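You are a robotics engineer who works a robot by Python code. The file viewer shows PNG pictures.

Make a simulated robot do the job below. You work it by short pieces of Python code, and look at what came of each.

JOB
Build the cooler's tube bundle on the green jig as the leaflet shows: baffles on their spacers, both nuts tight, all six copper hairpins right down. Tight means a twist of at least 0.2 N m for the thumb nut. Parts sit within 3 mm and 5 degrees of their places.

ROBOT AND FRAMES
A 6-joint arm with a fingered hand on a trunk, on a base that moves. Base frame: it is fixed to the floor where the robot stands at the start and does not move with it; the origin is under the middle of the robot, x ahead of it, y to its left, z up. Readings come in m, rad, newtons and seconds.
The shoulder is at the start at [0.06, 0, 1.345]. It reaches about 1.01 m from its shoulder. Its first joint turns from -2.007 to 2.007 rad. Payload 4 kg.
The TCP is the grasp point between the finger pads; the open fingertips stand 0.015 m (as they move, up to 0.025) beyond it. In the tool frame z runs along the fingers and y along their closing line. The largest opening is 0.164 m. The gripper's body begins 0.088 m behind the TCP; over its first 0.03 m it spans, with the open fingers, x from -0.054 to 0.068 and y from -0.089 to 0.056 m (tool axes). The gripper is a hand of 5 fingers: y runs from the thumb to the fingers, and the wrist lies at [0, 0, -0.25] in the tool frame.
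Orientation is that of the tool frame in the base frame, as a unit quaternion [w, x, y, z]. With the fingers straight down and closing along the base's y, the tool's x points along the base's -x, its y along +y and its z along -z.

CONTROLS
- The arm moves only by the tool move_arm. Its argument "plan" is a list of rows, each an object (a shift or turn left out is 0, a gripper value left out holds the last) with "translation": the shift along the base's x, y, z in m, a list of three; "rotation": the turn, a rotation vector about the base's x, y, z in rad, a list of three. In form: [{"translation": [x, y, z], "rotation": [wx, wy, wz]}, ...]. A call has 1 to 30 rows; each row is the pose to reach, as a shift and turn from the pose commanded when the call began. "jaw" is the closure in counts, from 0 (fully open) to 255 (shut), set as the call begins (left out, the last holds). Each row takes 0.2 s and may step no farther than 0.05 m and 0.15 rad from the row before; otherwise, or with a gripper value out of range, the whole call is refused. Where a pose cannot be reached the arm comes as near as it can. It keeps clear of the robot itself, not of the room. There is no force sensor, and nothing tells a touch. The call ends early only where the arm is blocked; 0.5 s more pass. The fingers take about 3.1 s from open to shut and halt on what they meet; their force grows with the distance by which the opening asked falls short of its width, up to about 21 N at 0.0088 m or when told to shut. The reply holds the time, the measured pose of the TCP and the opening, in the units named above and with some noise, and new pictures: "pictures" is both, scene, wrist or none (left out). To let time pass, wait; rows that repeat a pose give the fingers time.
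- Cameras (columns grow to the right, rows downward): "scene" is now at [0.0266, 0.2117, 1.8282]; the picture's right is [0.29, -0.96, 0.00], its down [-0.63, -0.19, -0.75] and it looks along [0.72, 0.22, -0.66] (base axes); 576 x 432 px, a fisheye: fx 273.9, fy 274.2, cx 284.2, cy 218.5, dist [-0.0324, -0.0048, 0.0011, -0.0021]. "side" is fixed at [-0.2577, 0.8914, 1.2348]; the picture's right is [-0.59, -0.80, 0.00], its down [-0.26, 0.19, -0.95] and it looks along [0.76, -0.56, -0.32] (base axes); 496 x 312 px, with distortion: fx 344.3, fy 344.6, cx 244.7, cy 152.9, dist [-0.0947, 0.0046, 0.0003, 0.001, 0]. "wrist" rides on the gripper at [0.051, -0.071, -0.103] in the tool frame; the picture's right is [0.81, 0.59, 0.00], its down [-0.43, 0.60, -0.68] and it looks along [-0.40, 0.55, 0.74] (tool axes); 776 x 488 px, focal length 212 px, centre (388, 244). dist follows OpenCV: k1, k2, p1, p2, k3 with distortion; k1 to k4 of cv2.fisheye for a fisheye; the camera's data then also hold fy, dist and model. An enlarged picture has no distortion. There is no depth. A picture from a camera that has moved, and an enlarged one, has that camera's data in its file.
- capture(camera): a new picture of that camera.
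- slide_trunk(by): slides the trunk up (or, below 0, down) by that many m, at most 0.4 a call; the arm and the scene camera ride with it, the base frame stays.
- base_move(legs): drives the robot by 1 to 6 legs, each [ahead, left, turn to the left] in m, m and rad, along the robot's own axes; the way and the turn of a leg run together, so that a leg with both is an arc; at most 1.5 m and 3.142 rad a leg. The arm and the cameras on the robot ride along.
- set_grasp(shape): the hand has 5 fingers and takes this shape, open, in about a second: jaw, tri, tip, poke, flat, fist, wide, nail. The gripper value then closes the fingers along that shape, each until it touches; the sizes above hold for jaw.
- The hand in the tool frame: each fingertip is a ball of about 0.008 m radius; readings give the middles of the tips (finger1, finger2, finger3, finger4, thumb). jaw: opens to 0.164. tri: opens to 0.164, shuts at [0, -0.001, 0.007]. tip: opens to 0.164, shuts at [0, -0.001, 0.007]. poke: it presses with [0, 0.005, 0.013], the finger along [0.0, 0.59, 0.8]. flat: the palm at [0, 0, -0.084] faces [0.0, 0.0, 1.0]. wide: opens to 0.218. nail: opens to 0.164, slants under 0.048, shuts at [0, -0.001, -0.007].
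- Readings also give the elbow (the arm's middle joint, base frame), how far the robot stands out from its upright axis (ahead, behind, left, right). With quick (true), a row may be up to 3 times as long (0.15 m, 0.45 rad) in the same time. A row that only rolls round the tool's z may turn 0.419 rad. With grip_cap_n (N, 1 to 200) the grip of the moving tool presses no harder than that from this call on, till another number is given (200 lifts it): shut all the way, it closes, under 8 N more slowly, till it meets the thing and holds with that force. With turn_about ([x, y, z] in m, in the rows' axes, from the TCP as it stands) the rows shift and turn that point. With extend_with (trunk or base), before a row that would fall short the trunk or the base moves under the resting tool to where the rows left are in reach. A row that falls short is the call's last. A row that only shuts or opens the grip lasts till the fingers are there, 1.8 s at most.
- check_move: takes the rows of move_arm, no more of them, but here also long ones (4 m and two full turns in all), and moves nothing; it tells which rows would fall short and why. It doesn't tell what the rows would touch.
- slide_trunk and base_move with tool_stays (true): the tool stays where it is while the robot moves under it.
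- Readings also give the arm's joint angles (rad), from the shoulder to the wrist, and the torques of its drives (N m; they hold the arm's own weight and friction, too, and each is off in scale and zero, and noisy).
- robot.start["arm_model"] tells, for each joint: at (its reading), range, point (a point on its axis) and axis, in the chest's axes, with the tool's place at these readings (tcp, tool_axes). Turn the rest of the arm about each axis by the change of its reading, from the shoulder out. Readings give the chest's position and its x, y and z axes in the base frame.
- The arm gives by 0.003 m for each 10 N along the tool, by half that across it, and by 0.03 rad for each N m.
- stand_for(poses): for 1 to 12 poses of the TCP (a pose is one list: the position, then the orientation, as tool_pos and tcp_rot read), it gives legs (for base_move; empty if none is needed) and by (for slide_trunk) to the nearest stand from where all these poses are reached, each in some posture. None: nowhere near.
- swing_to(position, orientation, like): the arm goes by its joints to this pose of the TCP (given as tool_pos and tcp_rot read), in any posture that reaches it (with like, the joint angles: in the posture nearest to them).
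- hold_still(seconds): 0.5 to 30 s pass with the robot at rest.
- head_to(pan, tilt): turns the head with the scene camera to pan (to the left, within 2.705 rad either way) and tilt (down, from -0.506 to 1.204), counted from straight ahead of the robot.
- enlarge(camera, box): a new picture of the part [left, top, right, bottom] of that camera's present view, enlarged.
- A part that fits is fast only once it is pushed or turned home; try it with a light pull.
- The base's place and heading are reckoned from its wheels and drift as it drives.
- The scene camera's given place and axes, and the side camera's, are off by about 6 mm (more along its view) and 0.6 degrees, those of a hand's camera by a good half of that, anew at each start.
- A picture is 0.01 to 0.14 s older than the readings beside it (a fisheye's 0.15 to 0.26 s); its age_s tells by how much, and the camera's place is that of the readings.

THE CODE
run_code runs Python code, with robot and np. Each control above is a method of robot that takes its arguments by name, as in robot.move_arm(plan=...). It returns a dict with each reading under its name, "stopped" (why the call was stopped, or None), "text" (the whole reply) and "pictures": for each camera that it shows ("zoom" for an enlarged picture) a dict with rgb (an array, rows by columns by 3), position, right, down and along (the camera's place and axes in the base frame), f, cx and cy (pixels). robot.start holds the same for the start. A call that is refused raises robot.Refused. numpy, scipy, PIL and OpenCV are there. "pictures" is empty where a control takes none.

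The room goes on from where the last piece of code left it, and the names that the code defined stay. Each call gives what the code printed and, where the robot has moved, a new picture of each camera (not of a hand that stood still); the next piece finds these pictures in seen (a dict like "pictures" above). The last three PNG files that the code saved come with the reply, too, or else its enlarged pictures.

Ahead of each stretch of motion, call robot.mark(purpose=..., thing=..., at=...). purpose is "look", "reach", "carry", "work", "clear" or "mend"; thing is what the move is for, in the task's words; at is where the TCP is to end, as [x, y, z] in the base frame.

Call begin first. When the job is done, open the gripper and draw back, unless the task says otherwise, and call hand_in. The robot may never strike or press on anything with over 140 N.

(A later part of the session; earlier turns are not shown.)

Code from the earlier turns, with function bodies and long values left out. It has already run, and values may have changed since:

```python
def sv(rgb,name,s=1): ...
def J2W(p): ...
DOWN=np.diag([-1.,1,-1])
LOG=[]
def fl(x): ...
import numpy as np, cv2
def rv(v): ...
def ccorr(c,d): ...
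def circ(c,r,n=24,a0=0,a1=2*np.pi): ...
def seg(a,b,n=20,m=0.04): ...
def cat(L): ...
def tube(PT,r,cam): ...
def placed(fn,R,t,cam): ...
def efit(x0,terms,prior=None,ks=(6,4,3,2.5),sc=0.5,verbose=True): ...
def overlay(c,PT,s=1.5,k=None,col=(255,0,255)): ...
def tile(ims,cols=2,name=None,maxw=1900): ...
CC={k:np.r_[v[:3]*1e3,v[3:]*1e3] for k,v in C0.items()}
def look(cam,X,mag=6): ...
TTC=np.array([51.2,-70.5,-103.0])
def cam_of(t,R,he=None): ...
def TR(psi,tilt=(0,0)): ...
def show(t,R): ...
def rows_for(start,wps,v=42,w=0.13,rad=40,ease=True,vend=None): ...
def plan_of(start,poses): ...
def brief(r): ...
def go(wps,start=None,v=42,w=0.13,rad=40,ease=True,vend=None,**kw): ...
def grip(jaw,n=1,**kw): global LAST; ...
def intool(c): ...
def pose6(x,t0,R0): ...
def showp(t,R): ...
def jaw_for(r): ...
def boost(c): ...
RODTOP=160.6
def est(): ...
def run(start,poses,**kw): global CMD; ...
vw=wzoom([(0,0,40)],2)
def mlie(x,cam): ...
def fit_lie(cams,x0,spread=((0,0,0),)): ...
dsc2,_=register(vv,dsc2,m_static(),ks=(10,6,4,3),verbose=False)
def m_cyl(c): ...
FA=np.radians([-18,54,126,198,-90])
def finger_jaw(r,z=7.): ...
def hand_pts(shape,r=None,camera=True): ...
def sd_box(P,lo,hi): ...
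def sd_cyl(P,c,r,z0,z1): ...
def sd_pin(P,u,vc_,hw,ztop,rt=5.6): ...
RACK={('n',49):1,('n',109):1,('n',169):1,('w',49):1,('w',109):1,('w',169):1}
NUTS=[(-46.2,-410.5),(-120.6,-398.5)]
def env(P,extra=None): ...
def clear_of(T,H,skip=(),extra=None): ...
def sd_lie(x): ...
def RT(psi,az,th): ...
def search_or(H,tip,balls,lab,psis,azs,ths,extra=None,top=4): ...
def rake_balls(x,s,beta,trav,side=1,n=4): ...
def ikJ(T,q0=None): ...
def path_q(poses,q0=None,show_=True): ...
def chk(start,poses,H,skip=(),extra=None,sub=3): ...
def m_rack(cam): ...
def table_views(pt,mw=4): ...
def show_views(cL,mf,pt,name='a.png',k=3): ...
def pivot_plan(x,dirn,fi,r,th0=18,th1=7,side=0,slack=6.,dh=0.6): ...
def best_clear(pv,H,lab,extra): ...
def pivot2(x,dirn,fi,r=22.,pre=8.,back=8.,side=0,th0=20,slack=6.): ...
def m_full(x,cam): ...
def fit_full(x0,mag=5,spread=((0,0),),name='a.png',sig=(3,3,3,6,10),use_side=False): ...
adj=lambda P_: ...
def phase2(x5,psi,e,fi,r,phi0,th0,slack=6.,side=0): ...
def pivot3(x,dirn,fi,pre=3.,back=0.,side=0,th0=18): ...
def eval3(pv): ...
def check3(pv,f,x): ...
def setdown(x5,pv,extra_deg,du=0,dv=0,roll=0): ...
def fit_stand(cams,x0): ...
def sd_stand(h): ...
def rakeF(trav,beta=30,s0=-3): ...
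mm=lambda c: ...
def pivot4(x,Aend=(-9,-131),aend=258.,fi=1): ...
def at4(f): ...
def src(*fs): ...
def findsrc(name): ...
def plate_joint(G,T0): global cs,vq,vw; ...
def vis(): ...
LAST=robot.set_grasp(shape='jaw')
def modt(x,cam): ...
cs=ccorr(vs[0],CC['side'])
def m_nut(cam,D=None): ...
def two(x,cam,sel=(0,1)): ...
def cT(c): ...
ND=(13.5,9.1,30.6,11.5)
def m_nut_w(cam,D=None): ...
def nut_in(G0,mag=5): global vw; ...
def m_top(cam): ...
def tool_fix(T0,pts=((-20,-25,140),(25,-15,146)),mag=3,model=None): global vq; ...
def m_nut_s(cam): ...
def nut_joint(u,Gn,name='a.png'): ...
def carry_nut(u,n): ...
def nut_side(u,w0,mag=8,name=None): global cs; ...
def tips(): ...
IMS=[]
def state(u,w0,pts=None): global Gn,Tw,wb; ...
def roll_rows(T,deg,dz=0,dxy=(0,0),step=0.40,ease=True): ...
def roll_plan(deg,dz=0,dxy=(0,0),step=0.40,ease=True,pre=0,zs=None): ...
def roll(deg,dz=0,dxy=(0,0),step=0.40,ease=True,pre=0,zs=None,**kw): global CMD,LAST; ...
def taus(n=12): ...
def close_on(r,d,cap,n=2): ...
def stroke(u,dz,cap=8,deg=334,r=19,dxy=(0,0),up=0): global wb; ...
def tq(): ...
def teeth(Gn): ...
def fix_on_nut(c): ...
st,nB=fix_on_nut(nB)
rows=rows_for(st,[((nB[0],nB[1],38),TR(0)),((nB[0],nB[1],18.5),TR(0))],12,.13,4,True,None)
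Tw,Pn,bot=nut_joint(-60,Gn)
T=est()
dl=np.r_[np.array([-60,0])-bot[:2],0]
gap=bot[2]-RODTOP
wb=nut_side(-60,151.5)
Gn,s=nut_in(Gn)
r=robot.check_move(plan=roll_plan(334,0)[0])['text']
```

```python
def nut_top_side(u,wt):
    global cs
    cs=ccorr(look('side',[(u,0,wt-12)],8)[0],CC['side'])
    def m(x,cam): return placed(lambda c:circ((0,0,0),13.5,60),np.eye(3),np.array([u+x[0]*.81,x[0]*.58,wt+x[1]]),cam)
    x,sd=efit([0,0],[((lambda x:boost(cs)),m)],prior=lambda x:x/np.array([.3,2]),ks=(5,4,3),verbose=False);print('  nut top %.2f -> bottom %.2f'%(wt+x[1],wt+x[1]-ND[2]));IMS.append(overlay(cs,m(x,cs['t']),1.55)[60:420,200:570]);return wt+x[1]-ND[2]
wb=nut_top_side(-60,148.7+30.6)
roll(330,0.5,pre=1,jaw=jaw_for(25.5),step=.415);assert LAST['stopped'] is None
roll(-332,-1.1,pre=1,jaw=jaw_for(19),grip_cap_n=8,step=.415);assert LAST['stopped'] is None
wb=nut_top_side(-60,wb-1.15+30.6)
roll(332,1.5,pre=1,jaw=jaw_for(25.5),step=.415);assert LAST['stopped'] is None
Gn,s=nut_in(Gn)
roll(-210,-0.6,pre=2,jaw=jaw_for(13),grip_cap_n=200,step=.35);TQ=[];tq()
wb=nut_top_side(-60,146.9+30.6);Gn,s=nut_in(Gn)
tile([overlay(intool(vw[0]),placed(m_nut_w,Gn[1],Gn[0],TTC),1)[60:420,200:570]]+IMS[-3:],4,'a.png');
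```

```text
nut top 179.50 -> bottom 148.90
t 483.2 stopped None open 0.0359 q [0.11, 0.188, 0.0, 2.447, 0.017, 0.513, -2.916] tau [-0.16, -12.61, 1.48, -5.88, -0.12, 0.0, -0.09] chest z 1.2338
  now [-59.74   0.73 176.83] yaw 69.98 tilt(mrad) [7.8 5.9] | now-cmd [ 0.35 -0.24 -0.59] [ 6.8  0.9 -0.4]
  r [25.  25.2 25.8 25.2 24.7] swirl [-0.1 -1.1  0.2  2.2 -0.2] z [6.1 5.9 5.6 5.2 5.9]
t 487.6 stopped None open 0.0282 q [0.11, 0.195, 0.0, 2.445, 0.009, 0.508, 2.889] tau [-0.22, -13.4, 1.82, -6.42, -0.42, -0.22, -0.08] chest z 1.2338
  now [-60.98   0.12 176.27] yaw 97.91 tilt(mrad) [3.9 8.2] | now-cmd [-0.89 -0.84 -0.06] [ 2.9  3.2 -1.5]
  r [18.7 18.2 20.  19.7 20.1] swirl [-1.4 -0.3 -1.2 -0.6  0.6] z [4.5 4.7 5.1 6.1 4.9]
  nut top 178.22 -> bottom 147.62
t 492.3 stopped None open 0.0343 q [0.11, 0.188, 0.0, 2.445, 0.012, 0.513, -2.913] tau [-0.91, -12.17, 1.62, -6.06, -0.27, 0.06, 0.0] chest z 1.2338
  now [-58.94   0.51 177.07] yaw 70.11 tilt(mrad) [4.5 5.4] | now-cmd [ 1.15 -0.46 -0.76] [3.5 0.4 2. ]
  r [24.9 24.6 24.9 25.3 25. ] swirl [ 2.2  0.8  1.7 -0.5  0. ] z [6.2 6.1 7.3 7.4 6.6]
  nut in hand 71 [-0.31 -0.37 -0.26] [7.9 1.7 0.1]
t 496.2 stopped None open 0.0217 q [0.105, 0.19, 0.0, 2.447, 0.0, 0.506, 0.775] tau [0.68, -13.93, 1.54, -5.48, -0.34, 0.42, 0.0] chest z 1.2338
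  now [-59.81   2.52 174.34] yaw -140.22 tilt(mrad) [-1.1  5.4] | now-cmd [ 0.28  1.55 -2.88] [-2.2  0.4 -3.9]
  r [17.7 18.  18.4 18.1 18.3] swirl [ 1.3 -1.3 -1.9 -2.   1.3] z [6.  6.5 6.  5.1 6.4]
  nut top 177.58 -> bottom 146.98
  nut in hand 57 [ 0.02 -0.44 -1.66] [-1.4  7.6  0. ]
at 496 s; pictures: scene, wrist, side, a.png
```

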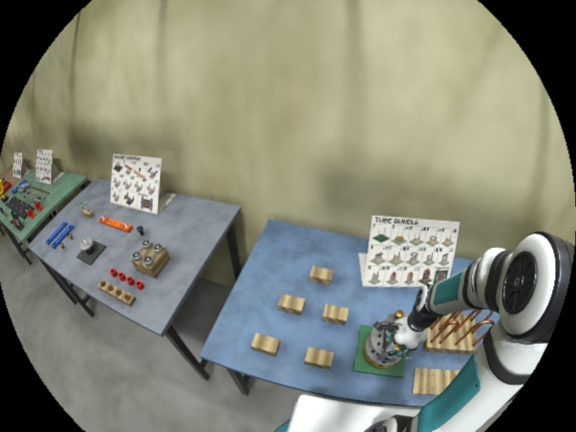

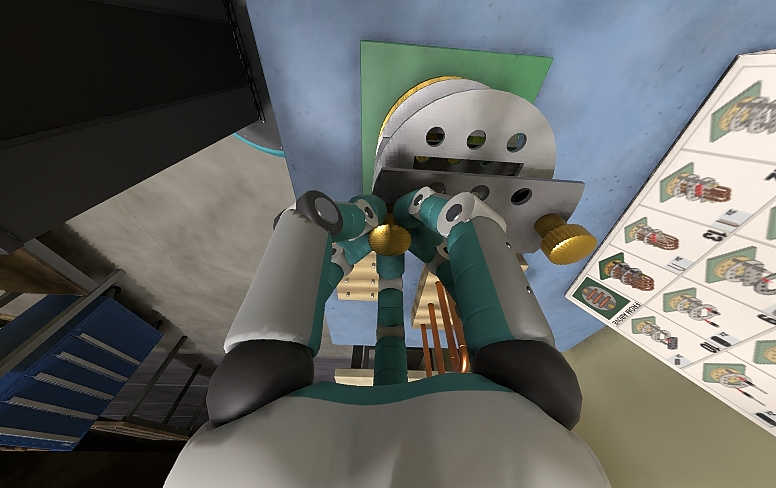

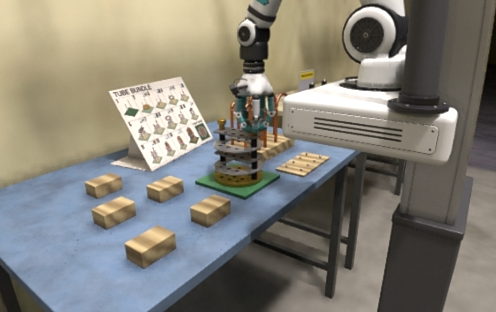

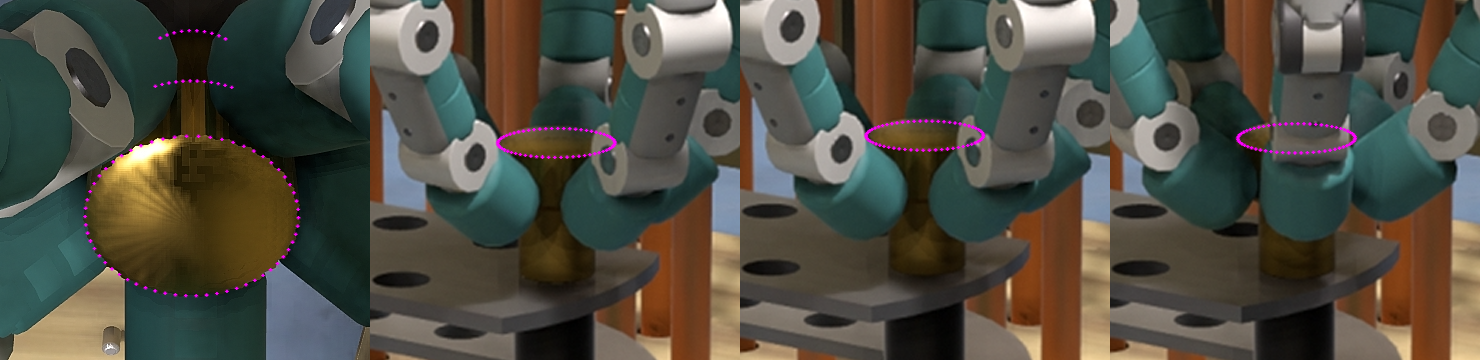

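```python
def tighten():
    while True:
        t=LAST['joint torques'][6]+.05;room=np.degrees(2.97-LAST['joint angles'][6])
        if t>0.33 or room<8: return t
        roll(-min(room,np.clip((0.40-t)/0.0056,15,55)),0,step=.3,ease=False);tq();assert LAST['stopped'] is None
t=tighten();print(np.round(TQ,3));Z=[teeth(Gn)];sv(Z[0],'a.png',1)
```

```text
t 497.7 stopped None open 0.0216 q [0.108, 0.195, 0.0, 2.442, 0.007, 0.517, 1.719] tau [0.83, -13.5, 1.62, -6.21, -0.35, 0.52, 0.2] chest z 1.2338
  now [-58.53   0.58 175.17] yaw 165.12 tilt(mrad) [ 2.8 12.5] | now-cmd [ 1.56 -0.39 -2.05] [1.8 7.5 2.1]
  r [18.7 18.  18.5 17.8 18.3] swirl [-7.3 -9.9 -7.2 -9.9  1.3] z [5.9 6.3 5.8 5.1 6.4]
t 498.6 stopped None open 0.0216 q [0.11, 0.195, 0.0, 2.442, 0.009, 0.515, 2.178] tau [1.19, -13.45, 1.82, -5.89, -0.16, 0.51, 0.32] chest z 1.2338
  now [-58.61   0.72 176.44] yaw 138.48 tilt(mrad) [ 6.5 12.7] | now-cmd [ 1.48 -0.25 -0.78] [5.5 7.7 4.7]
  r [18.7 16.9 18.1 18.5 18.3] swirl [-7.3 -9.7 -2.7 -4.3  1.3] z [5.9 5.7 6.4 6.3 6.4]
[[496.2     0.775   0.     -0.965   1.252  18.1  ]
 [497.7     1.719   0.2    -8.591   1.252  18.245]
 [498.6     2.178   0.32   -6.016   1.252  18.098]]
  teeth 30 amp 34.0 phase in jig frame 7.2 of 12.0
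at 499 s; pictures: scene, wrist, side, a.png
```

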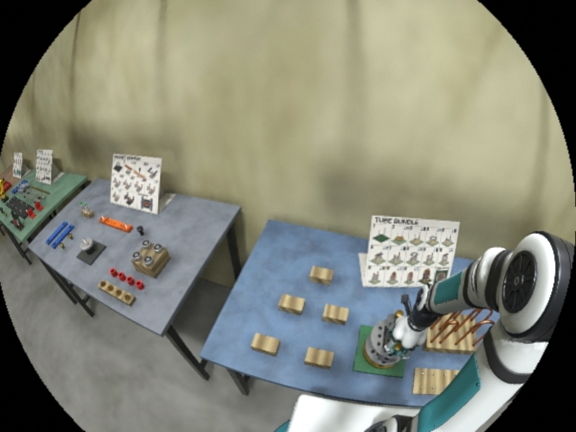

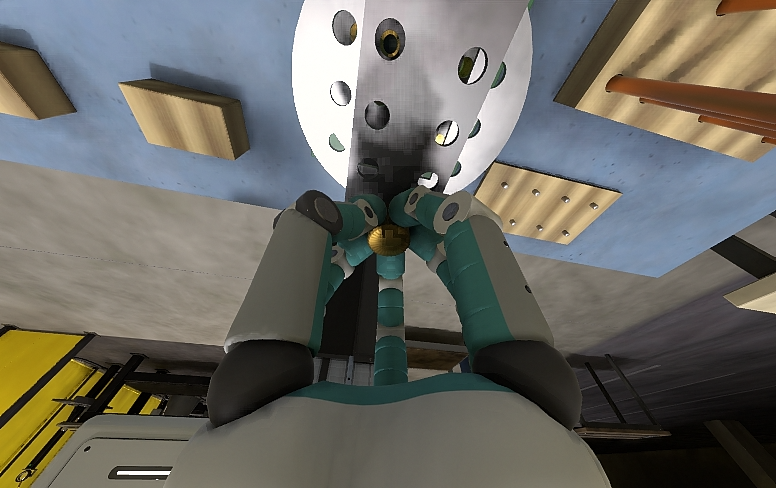

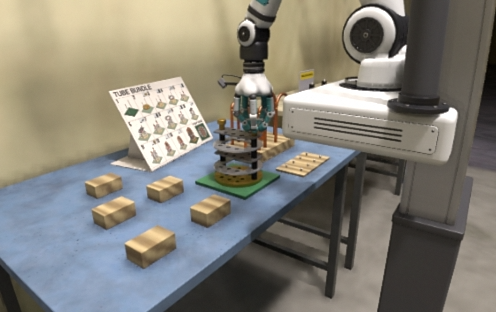

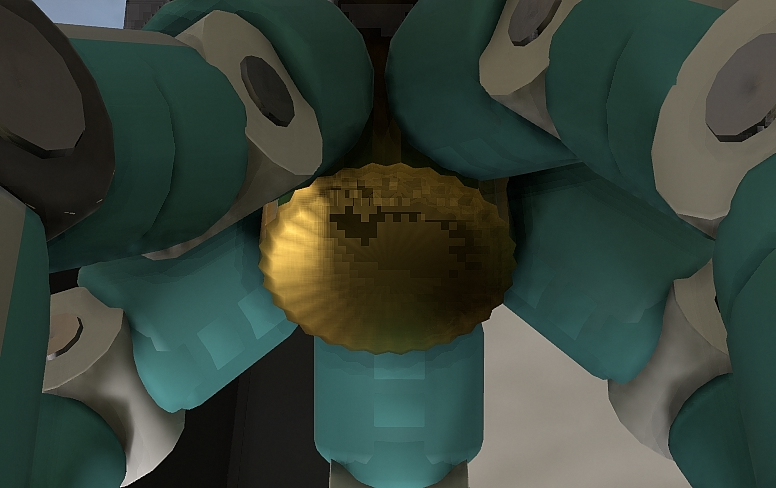

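```python
robot.mark(purpose='clear',thing='second thumb nut',at=fl(J2W((-60,0,230))))
LAST=robot.set_grasp(shape='tri');LOG.append(LAST);brief(LAST);print(np.round(np.array(LAST['fingertips'])*1e3,1).tolist())
Z=[teeth(Gn)];print(nut_top_side(-60,177.3),nut_top_side(60,177.3))
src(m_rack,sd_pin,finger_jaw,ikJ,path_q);print(RACK,FA)
for p in [(49,-210,185),(169,-210,185),(169,-350,210),(169,-350,260),(30,0,350),(-30,0,350),(-30,0,200),(30,0,430),(-30,0,430),(-30,-100,430)]:
    try: print(p,np.round(path_q([(np.array(p,float),TR(-90))]),2))
    except Exception as e: print(e)
tile([Z[0][60:420,190:600]]+IMS[-2:],3,'a.png');
```

```text
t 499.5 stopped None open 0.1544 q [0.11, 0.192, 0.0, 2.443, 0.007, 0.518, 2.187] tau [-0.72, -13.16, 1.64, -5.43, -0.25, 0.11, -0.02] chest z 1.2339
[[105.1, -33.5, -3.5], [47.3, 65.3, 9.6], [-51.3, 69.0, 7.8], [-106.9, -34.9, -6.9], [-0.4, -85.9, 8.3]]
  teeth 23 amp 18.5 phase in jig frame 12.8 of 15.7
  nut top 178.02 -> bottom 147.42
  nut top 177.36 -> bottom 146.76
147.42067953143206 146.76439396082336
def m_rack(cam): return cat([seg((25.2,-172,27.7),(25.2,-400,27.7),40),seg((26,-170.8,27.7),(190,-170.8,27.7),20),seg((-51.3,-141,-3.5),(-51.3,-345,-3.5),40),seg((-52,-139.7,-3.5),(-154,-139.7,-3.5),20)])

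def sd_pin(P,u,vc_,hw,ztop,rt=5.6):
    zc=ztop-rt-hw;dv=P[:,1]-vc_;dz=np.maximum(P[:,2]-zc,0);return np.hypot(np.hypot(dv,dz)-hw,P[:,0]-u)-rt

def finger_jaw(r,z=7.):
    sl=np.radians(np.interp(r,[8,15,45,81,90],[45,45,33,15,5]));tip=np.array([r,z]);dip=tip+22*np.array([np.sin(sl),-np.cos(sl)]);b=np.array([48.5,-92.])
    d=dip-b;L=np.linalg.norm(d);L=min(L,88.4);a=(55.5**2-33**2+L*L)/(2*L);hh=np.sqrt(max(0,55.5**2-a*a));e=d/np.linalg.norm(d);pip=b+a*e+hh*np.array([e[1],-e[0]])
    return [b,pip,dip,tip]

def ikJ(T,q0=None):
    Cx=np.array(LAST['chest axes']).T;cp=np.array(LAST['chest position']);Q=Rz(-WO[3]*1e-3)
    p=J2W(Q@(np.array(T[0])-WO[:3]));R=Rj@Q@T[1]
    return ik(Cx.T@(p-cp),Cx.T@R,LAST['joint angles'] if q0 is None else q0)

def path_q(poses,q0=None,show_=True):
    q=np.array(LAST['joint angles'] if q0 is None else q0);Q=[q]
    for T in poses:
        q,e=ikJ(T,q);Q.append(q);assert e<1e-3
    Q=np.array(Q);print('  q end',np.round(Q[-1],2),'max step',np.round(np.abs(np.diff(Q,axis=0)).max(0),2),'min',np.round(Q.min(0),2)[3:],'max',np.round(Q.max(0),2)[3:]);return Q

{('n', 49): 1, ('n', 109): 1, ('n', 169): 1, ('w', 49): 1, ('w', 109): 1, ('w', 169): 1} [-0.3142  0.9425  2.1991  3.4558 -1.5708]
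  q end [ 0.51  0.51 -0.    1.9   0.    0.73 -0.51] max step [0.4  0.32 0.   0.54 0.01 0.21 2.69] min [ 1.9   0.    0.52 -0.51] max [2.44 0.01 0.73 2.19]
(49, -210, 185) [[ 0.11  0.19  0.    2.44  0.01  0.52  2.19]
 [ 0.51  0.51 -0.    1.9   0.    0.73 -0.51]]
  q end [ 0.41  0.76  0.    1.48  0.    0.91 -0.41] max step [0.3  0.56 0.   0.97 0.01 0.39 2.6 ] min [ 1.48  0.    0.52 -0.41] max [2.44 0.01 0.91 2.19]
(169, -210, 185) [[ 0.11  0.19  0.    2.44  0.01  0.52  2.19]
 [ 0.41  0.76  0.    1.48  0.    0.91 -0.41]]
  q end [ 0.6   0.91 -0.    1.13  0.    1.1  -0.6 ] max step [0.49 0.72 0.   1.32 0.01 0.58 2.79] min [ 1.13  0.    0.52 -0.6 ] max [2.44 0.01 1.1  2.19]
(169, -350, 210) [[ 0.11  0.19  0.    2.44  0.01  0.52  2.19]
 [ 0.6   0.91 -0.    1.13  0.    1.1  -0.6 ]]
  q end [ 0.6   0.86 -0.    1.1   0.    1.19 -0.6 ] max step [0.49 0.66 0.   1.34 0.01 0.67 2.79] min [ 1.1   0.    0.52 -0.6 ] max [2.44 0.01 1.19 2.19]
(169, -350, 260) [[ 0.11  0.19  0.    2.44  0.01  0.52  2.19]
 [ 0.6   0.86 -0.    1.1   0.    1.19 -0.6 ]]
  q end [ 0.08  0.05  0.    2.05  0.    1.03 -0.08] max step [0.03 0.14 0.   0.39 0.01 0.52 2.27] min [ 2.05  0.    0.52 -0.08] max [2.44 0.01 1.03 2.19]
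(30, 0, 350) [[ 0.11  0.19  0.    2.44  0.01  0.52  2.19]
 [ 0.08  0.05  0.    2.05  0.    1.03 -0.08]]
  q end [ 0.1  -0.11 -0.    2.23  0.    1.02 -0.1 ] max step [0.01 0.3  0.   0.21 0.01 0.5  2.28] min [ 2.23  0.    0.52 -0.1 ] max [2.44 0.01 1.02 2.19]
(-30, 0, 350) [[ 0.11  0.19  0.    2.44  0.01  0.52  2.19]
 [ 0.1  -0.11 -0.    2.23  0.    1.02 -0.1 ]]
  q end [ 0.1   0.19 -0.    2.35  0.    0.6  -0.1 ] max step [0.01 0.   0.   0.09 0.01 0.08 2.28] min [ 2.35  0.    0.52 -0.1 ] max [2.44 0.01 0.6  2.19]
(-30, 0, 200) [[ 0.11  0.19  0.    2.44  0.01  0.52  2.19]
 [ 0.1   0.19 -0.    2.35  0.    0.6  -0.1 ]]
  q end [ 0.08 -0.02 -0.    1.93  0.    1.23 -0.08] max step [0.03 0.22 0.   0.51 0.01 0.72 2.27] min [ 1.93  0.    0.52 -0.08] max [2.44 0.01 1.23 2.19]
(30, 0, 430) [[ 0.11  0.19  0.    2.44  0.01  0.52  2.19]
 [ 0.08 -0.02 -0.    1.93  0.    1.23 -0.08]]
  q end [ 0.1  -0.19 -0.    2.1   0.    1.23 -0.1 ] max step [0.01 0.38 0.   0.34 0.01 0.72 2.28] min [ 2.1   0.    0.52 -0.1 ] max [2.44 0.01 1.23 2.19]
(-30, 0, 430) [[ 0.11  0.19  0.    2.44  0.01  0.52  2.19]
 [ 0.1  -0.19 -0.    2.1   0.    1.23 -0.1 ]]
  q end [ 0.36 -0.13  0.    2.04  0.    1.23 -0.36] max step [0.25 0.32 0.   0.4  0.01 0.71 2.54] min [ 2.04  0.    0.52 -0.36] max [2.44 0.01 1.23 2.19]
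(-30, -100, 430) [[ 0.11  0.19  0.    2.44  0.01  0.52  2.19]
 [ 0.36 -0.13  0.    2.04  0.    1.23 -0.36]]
at 500 s; pictures: scene, wrist, side, a.png
```

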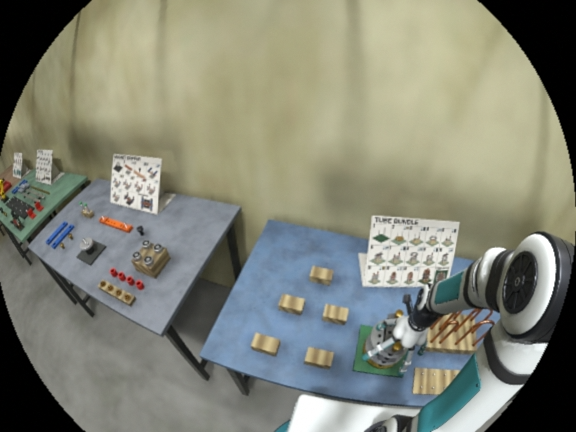

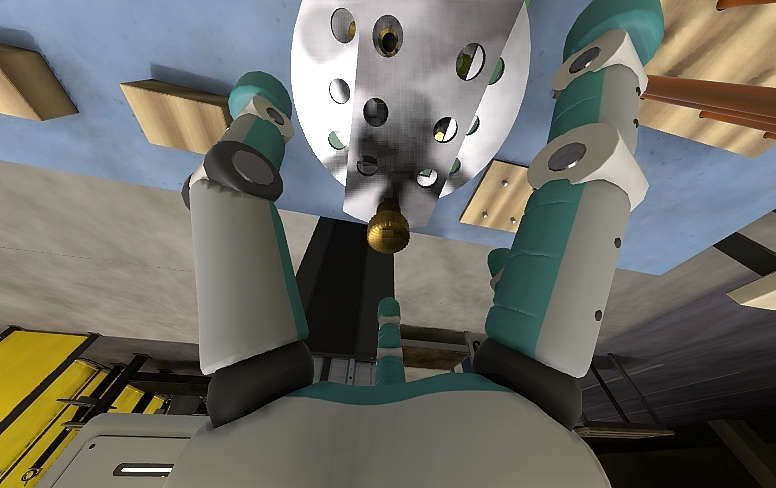

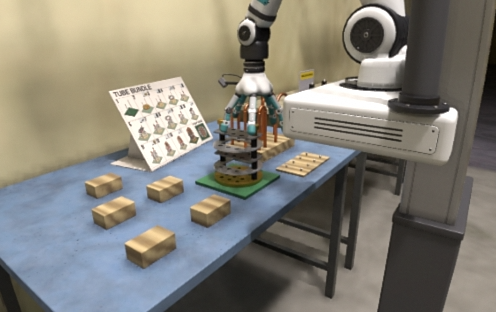

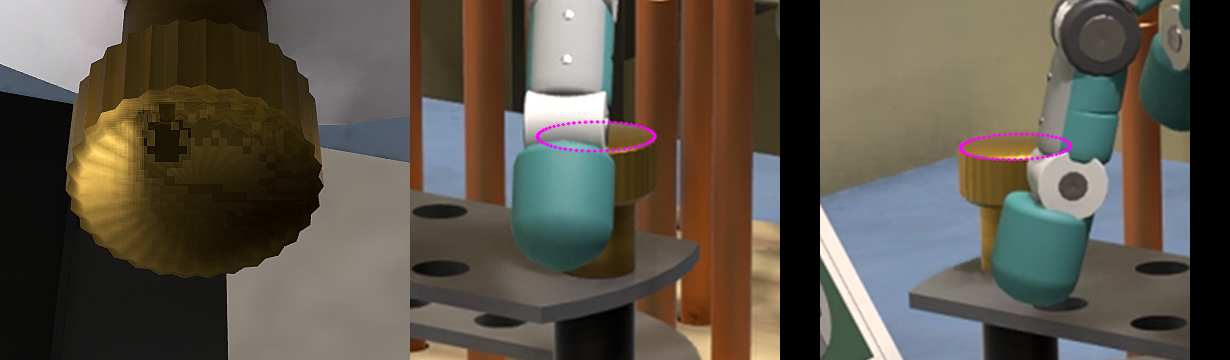

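```python
def tri_pts(r,ri=None):
    P,Rr,lab=hand_pts('jaw',r);keep=[not(l.startswith('f1.') or l.startswith('f4.')) for l in lab];P=list(P[keep]);Rr=list(Rr[keep]);lab=[l for l,k in zip(lab,keep) if k]
    for nm,a in (('f1',FA[0]),('f4',FA[3])):
        for rr,z in ([(96,4.5),(108,-2),(118,-11)] if ri is None else [ri]):
            b=np.array([48.5,-92.]);tip=np.array([rr,z]);d=tip-b;nn=np.array([d[1],-d[0]])/np.linalg.norm(d)
            for s in np.linspace(0,1,14):
                q=b+d*s+nn*5*np.sin(np.pi*s);P.append((q[0]*np.cos(a),q[0]*np.sin(a),q[1]));Rr.append(11 if s<.9 else 9.5);lab.append(nm+'.idle')
    return np.array(P),np.array(Rr),lab
EX={'nuts2':lambda P:np.min([sd_cyl(P,(u,0),13.9,146,177.4) for u in(-60,60)],0)}
T=est();wp=[((-60,0,232),T[1]),((-10,-110,255),TR(-150)),((49,-210.5,250),TR(-90)),((49,-210.5,228),TR(-90))]
rows=rows_for(T,wp,42,0.14,20,True,None);print(len(rows));assert chk(rows[2],rows[3:],tri_pts(40),extra=EX)>8
path_q(rows);print(robot.check_move(plan=plan_of(T,rows))['text'][:40])
robot.mark(purpose='reach',thing='first narrow hairpin',at=fl(J2W((49,-210.5,184))))
run(T,rows,jaw=jaw_for(22),grip_cap_n=200);assert LAST['stopped'] is None;print(np.round(np.array(LAST['fingertips'])*1e3,1).tolist())
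print(nut_top_side(-60,177.3),nut_top_side(60,177.3))
def pin_line(hw,L,n=22,na=25,z0=0):
    a=np.linspace(0,np.pi,na);arc=(np.c_[0*a,hw*np.cos(a),hw*np.sin(a)],np.c_[0*a,-np.sin(a),np.cos(a)])
    return cat([seg((0,hw,-L),(0,hw,z0),n),arc,seg((0,-hw,z0),(0,-hw,-L),n)])
vs=look('side',[(110,-280,110)],3.2);vc=look('scene',[(110,-280,110)],5);vq=look('wrist',[(90,-220,150)],2)
def racked(cam,k,u):
    hw,vc_,top=(20,-210.5,187) if k=='n' else (45,-350.5,212);zc=top-5.5-hw
    return placed(lambda c:tube(pin_line(hw,zc-29),5.5,c),np.eye(3),np.array([u,vc_,zc]),cam)
cams=[ccorr(vs[0],CC['side']),ccorr(vc[0],dsc2),dict(vq[0],**cam_of(*est()))]
tile([overlay(c,cat([racked(c['t'],k,u) for k,u in RACK]),s) for c,s in zip(cams,(1.8,1.0,1.15))],2,'a.png');
```

```text
21
  clearance (np.float64(30.0), 'pins', 'f4.idle')
  q end [ 0.51  0.44 -0.    1.89  0.    0.82 -0.51] max step [0.03 0.08 0.   0.04 0.   0.09 0.17] min [ 1.88 -0.    0.52 -0.51] max [2.44 0.01 0.86 2.19]
every row is in reach
fingertips at the 
t 505.0 stopped None open 0.0277 q [0.508, 0.429, 0.0, 1.899, 0.003, 0.813, -0.508] tau [-0.71, -19.44, 1.83, -7.72, -0.2, 0.04, -0.05] chest z 1.2328
  now [  48.06 -210.52  227.5 ] yaw -90.02 tilt(mrad) [ 1.6 -0.2]
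  aim [  49.  -210.5  228. ] yaw -90.00 tilt(mrad) [0. 0.] | now-cmd [-0.69 -1.24 -0.25] [-3.4  0.8 -0.4]
[[113.1, -37.0, -11.2], [13.1, 18.1, 5.7], [-12.9, 17.7, 6.9], [-110.6, -35.4, -9.0], [0.6, -21.7, 7.8]]
  nut top 177.41 -> bottom 146.81
  nut top 177.37 -> bottom 146.77
146.8101636238501 146.76630189576164
at 505 s; pictures: scene, wrist, side, a.png
```

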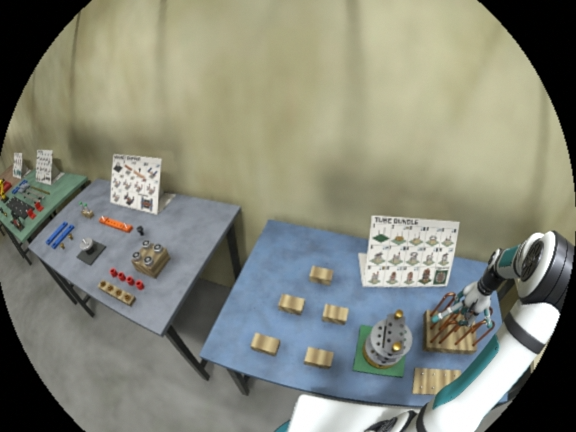

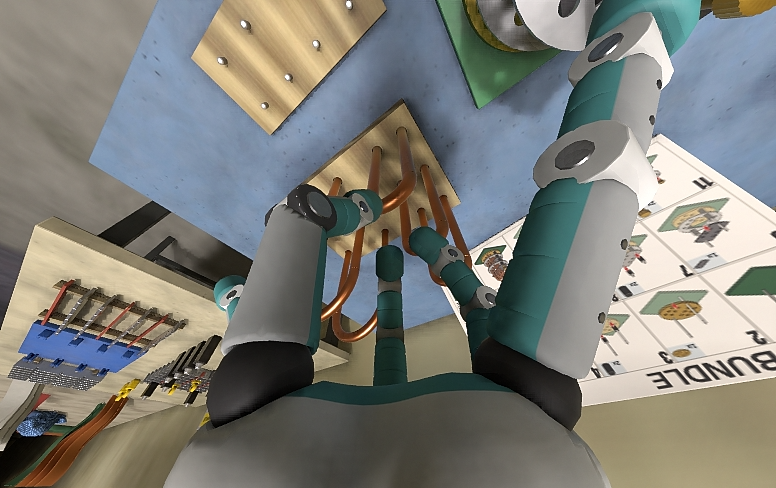

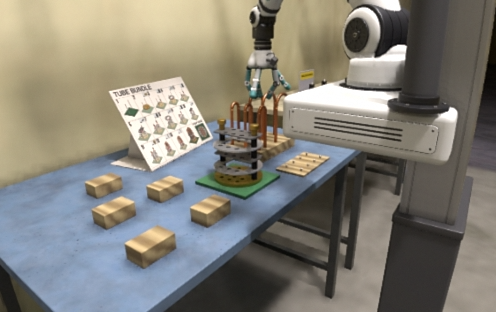

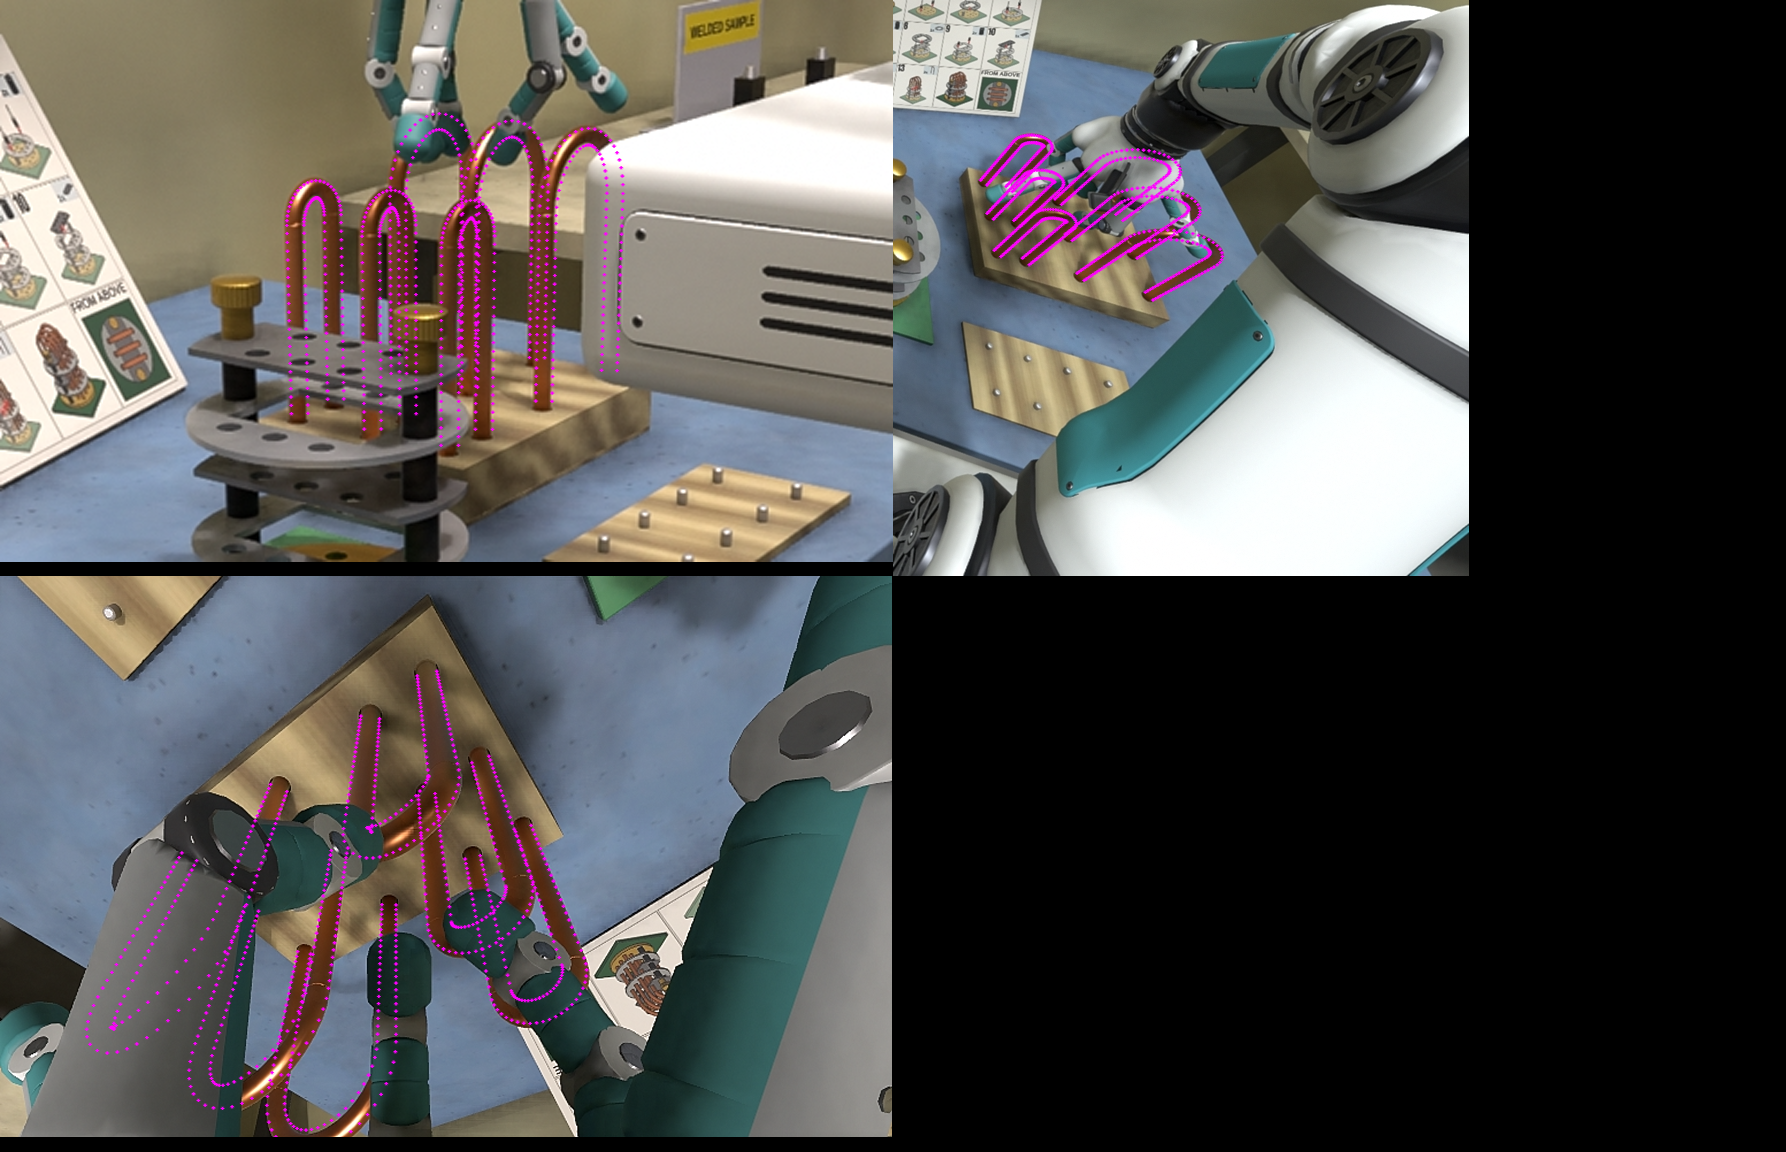

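```python
TRAD=5.5;LEG=170.
def m_pin(hw,L,r=None,n=22):
    return lambda cam:tube(pin_line(hw,L,n),TRAD if r is None else r,cam)
def pinP(x): return np.array(x[:3],float),rv(np.array(x[3:6])*1e-3)
T0=est();vs=look('side',[(110,-210,150)],6);vc=look('scene',[(110,-210,110)],8);vq=look('wrist',[(49,-205,150),(120,-210,120)],4)
vq2=look('wrist',[(-20,-130,0)],2)
cs=ccorr(vs[0],CC['side']);cc=ccorr(vc[0],dsc2)
x0=np.r_[49,-210.5,161.5,0,0,0,109,-210.5,161.5,0,0,0,169,-210.5,161.5,0,0,0,5.5,20,np.zeros(6)]
def three(x,cam): return cat([placed(m_pin(x[19],130,x[18]),*pinP(x[6*i:6*i+6])[::-1],cam) for i in range(3)])
cT=lambda c:(lambda x:dict(c,**cam_of(*pose6(x[20:26],*T0))))
terms=[((lambda x:cs),three),((lambda x:cc),three)]+[(cT(c),three) for c in vq]+[(cT(vq2[0]),lambda x,c:m_rack(c))]
x,sd=efit(x0,terms,prior=lambda x:(x-x0)/np.r_[[2,2,2,10,10,20]*3,.5,.3,1,1,1,3,3,3],ks=(8,6,4,3))
print(np.round(x[:18].reshape(3,6),2),np.round(x[18:],2));print(np.round(sd,2))
tile([overlay(cs,three(x,cs['t']),1.55,k=3),overlay(cc,three(x,cc['t']),1,k=3)[:488]]+[overlay(cT(c)(x),three(x,cT(c)(x)['t']),1,k=3) for c in vq],2,'a.png');XN=x
```

```text
fit: [(276, 289, 0.26), (241, 317, 0.49), (180, 223, 0.37), (197, 240, 0.34), (65, 92, 0.27)]
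[[  50.17 -210.17  162.69   -5.01    0.52    1.93]
 [ 110.2  -210.29  162.54   -4.51    0.49    4.35]
 [ 170.13 -210.39  162.71   -4.88   -3.85    3.88]] [ 5.88 20.13  0.35  0.34 -0.42 -0.36  2.8  -2.35]
[0.09 0.12 0.14 1.24 1.26 1.74 0.1  0.11 0.1  1.18 1.71 2.38 0.1  0.1  0.09 1.1  1.63 2.78 0.01 0.03 0.13 0.15 0.14 0.86 0.62 0.56]
at 505 s; pictures: a.png
```

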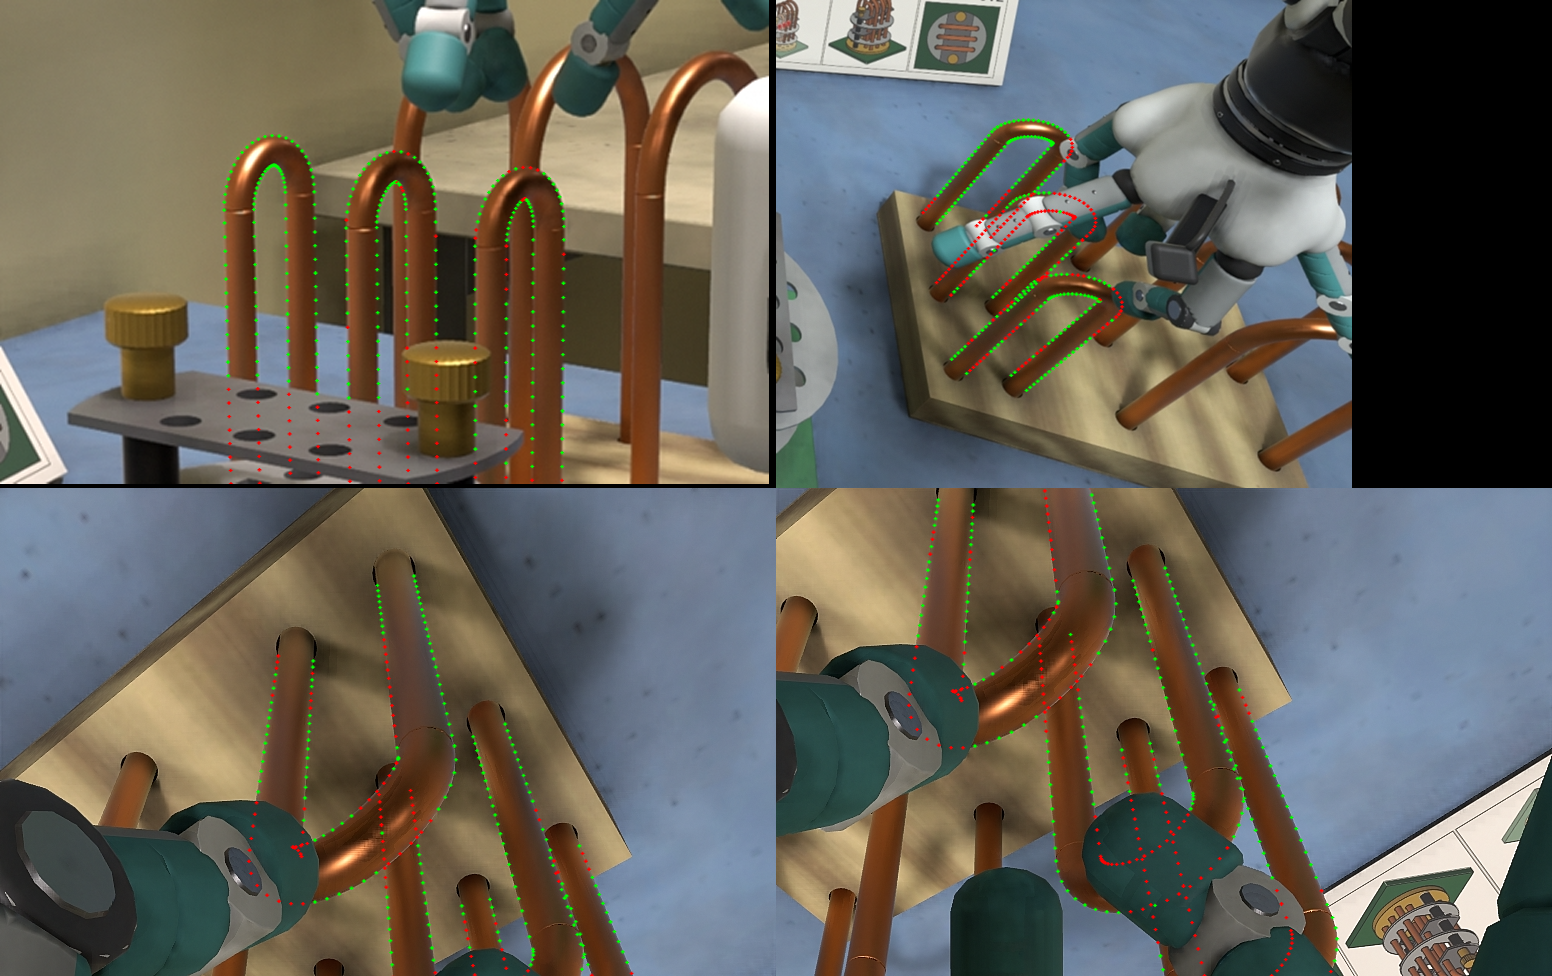

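```python
TRAD=5.95;x=XN;PIN={('n',49):x[0:3].copy(),('n',109):x[6:9].copy(),('n',169):x[12:15].copy()}
st=pose6(x[20:26],*T0);st=(st[0],T0[1]);print(show(*st))
c=PIN[('n',49)];tg=(np.array([c[0]+1.3,c[1],c[2]+20+3.0]),TR(-90))
go([((tg[0][0],tg[0][1],210),TR(-90)),tg],start=st,v=14,rad=4)
def pin_fit(P0,hw,L,T0,tool_terms=(),side_pts=None,wpts=None,sig=(2,2,2,30,30,30),name='a.png',n=22,ks=(10,7,5,3),smag=5,extra_model=None):
    """pose of a hairpin (arc centre) and of the hand, from side and hand cameras"""
    global cs,vq,vsl
    vsl=[ccorr(v,CC['side']) for v in look('side',side_pts or [P0[0]-(0,0,30)],smag)];vq=look('wrist',wpts or [P0[0]+(0,0,hw*.7),P0[0]-(0,0,L*.7)],4)
    mp=m_pin(hw,L,n=n);mod=lambda x,cam:placed(mp,*pose6(x[:6],*P0)[::-1],cam);cT=lambda c:(lambda x:dict(c,**cam_of(*pose6(x[6:12],*T0))))
    terms=[((lambda x,c=c:c),mod) for c in vsl]+[(cT(c),mod) for c in vq]+[(cT(c),(lambda x,cam,m=m:m(cam))) for c,m in tool_terms]
    x,sd=efit(np.zeros(12),terms,prior=lambda x:x/np.r_[sig,1,1,1,3,3,3],ks=ks)
    Pp=pose6(x[:6],*P0);Tw=pose6(x[6:],*T0);print('  pin',showp(*Pp),np.round(sd[:6],2));print('  tool',show(*Tw),'apex in tool',np.round(Tw[1].T@(Pp[0]+Pp[1]@[0,0,hw]-Tw[0]),2))
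    tile([overlay(c,mod(x,c['t']),1.55,k=3) for c in vsl]+[overlay(cT(c)(x),mod(x,cT(c)(x)['t']),1,k=3) for c in vq],2,name);return Pp,Tw
Pp,Tw=pin_fit((c,np.eye(3)),20,130,est(),[(look('wrist',[(-20,-130,0)],2)[0],m_rack)],sig=(.3,.3,.3,3,3,3))
ap=Tw[1].T@(Pp[0]+Pp[1]@[0,0,20]-Tw[0]);assert abs(ap[1]+1.3)<2.5 and abs(ap[0])<2.5 and 1<ap[2]<5
grip(jaw_for(10.5),grip_cap_n=4)
Pp,Tw=pin_fit(Pp,20,130,Tw,[(look('wrist',[(-20,-130,0)],2)[0],m_rack)],name='b.png')
```

```text
[  50.13 -210.36  227.89] yaw -90.00 tilt(mrad) [0. 0.]
t 506.7 stopped None open 0.0277 q [0.508, 0.51, 0.0, 1.906, 0.003, 0.726, -0.508] tau [0.11, -19.72, 1.59, -7.61, -0.16, 0.01, -0.08] chest z 1.2328
  now [  49.1  -208.56  183.98] yaw -90.06 tilt(mrad) [0.4 1.1]
  aim [  51.47 -210.17  185.69] yaw -90.00 tilt(mrad) [0. 0.] | now-cmd [-1.    0.53 -1.57] [-4.6  2.1 -1.1]
 fit: [(92, 107, 0.4), (79, 89, 0.4), (61, 74, 0.34), (77, 85, 0.19)]
  pin [  50.61 -210.29  162.99] yaw(mrad) -2.1 tilt(mrad) [-3.   4.7] [0.12 0.18 0.14 1.47 1.24 1.59]
  tool [  51.15 -209.87  185.66] yaw -90.08 tilt(mrad) [-1.8  5.9] apex in tool [-0.36 -0.43  2.68]
t 508.0 stopped None open 0.0083 q [0.508, 0.51, 0.0, 1.906, 0.003, 0.726, -0.508] tau [-0.43, -20.81, 1.6, -7.64, -0.2, 0.11, -0.01] chest z 1.2328
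  tips [[104.4, -33.7, -3.6], [7.2, 10.2, 5.5], [-7.1, 10.3, 5.9], [-105.4, -33.1, -3.7], [-0.1, -11.2, 7.6]] r [109.7  12.5  12.5 110.5  11.2]
 fit: [(70, 102, 0.59), (66, 76, 0.43), (72, 84, 0.37), (100, 100, 0.1)]
  pin [  49.67 -210.39  165.4 ] yaw(mrad) 4.5 tilt(mrad) [-7.6 -6.3] [0.2  0.29 0.24 2.25 1.93 2.17]
  tool [  51.39 -210.53  186.58] yaw -90.08 tilt(mrad) [-0.3  6.1] apex in tool [ 0.29 -1.84  1.19]
at 508 s; pictures: scene, wrist, side, a.png, b.png
```

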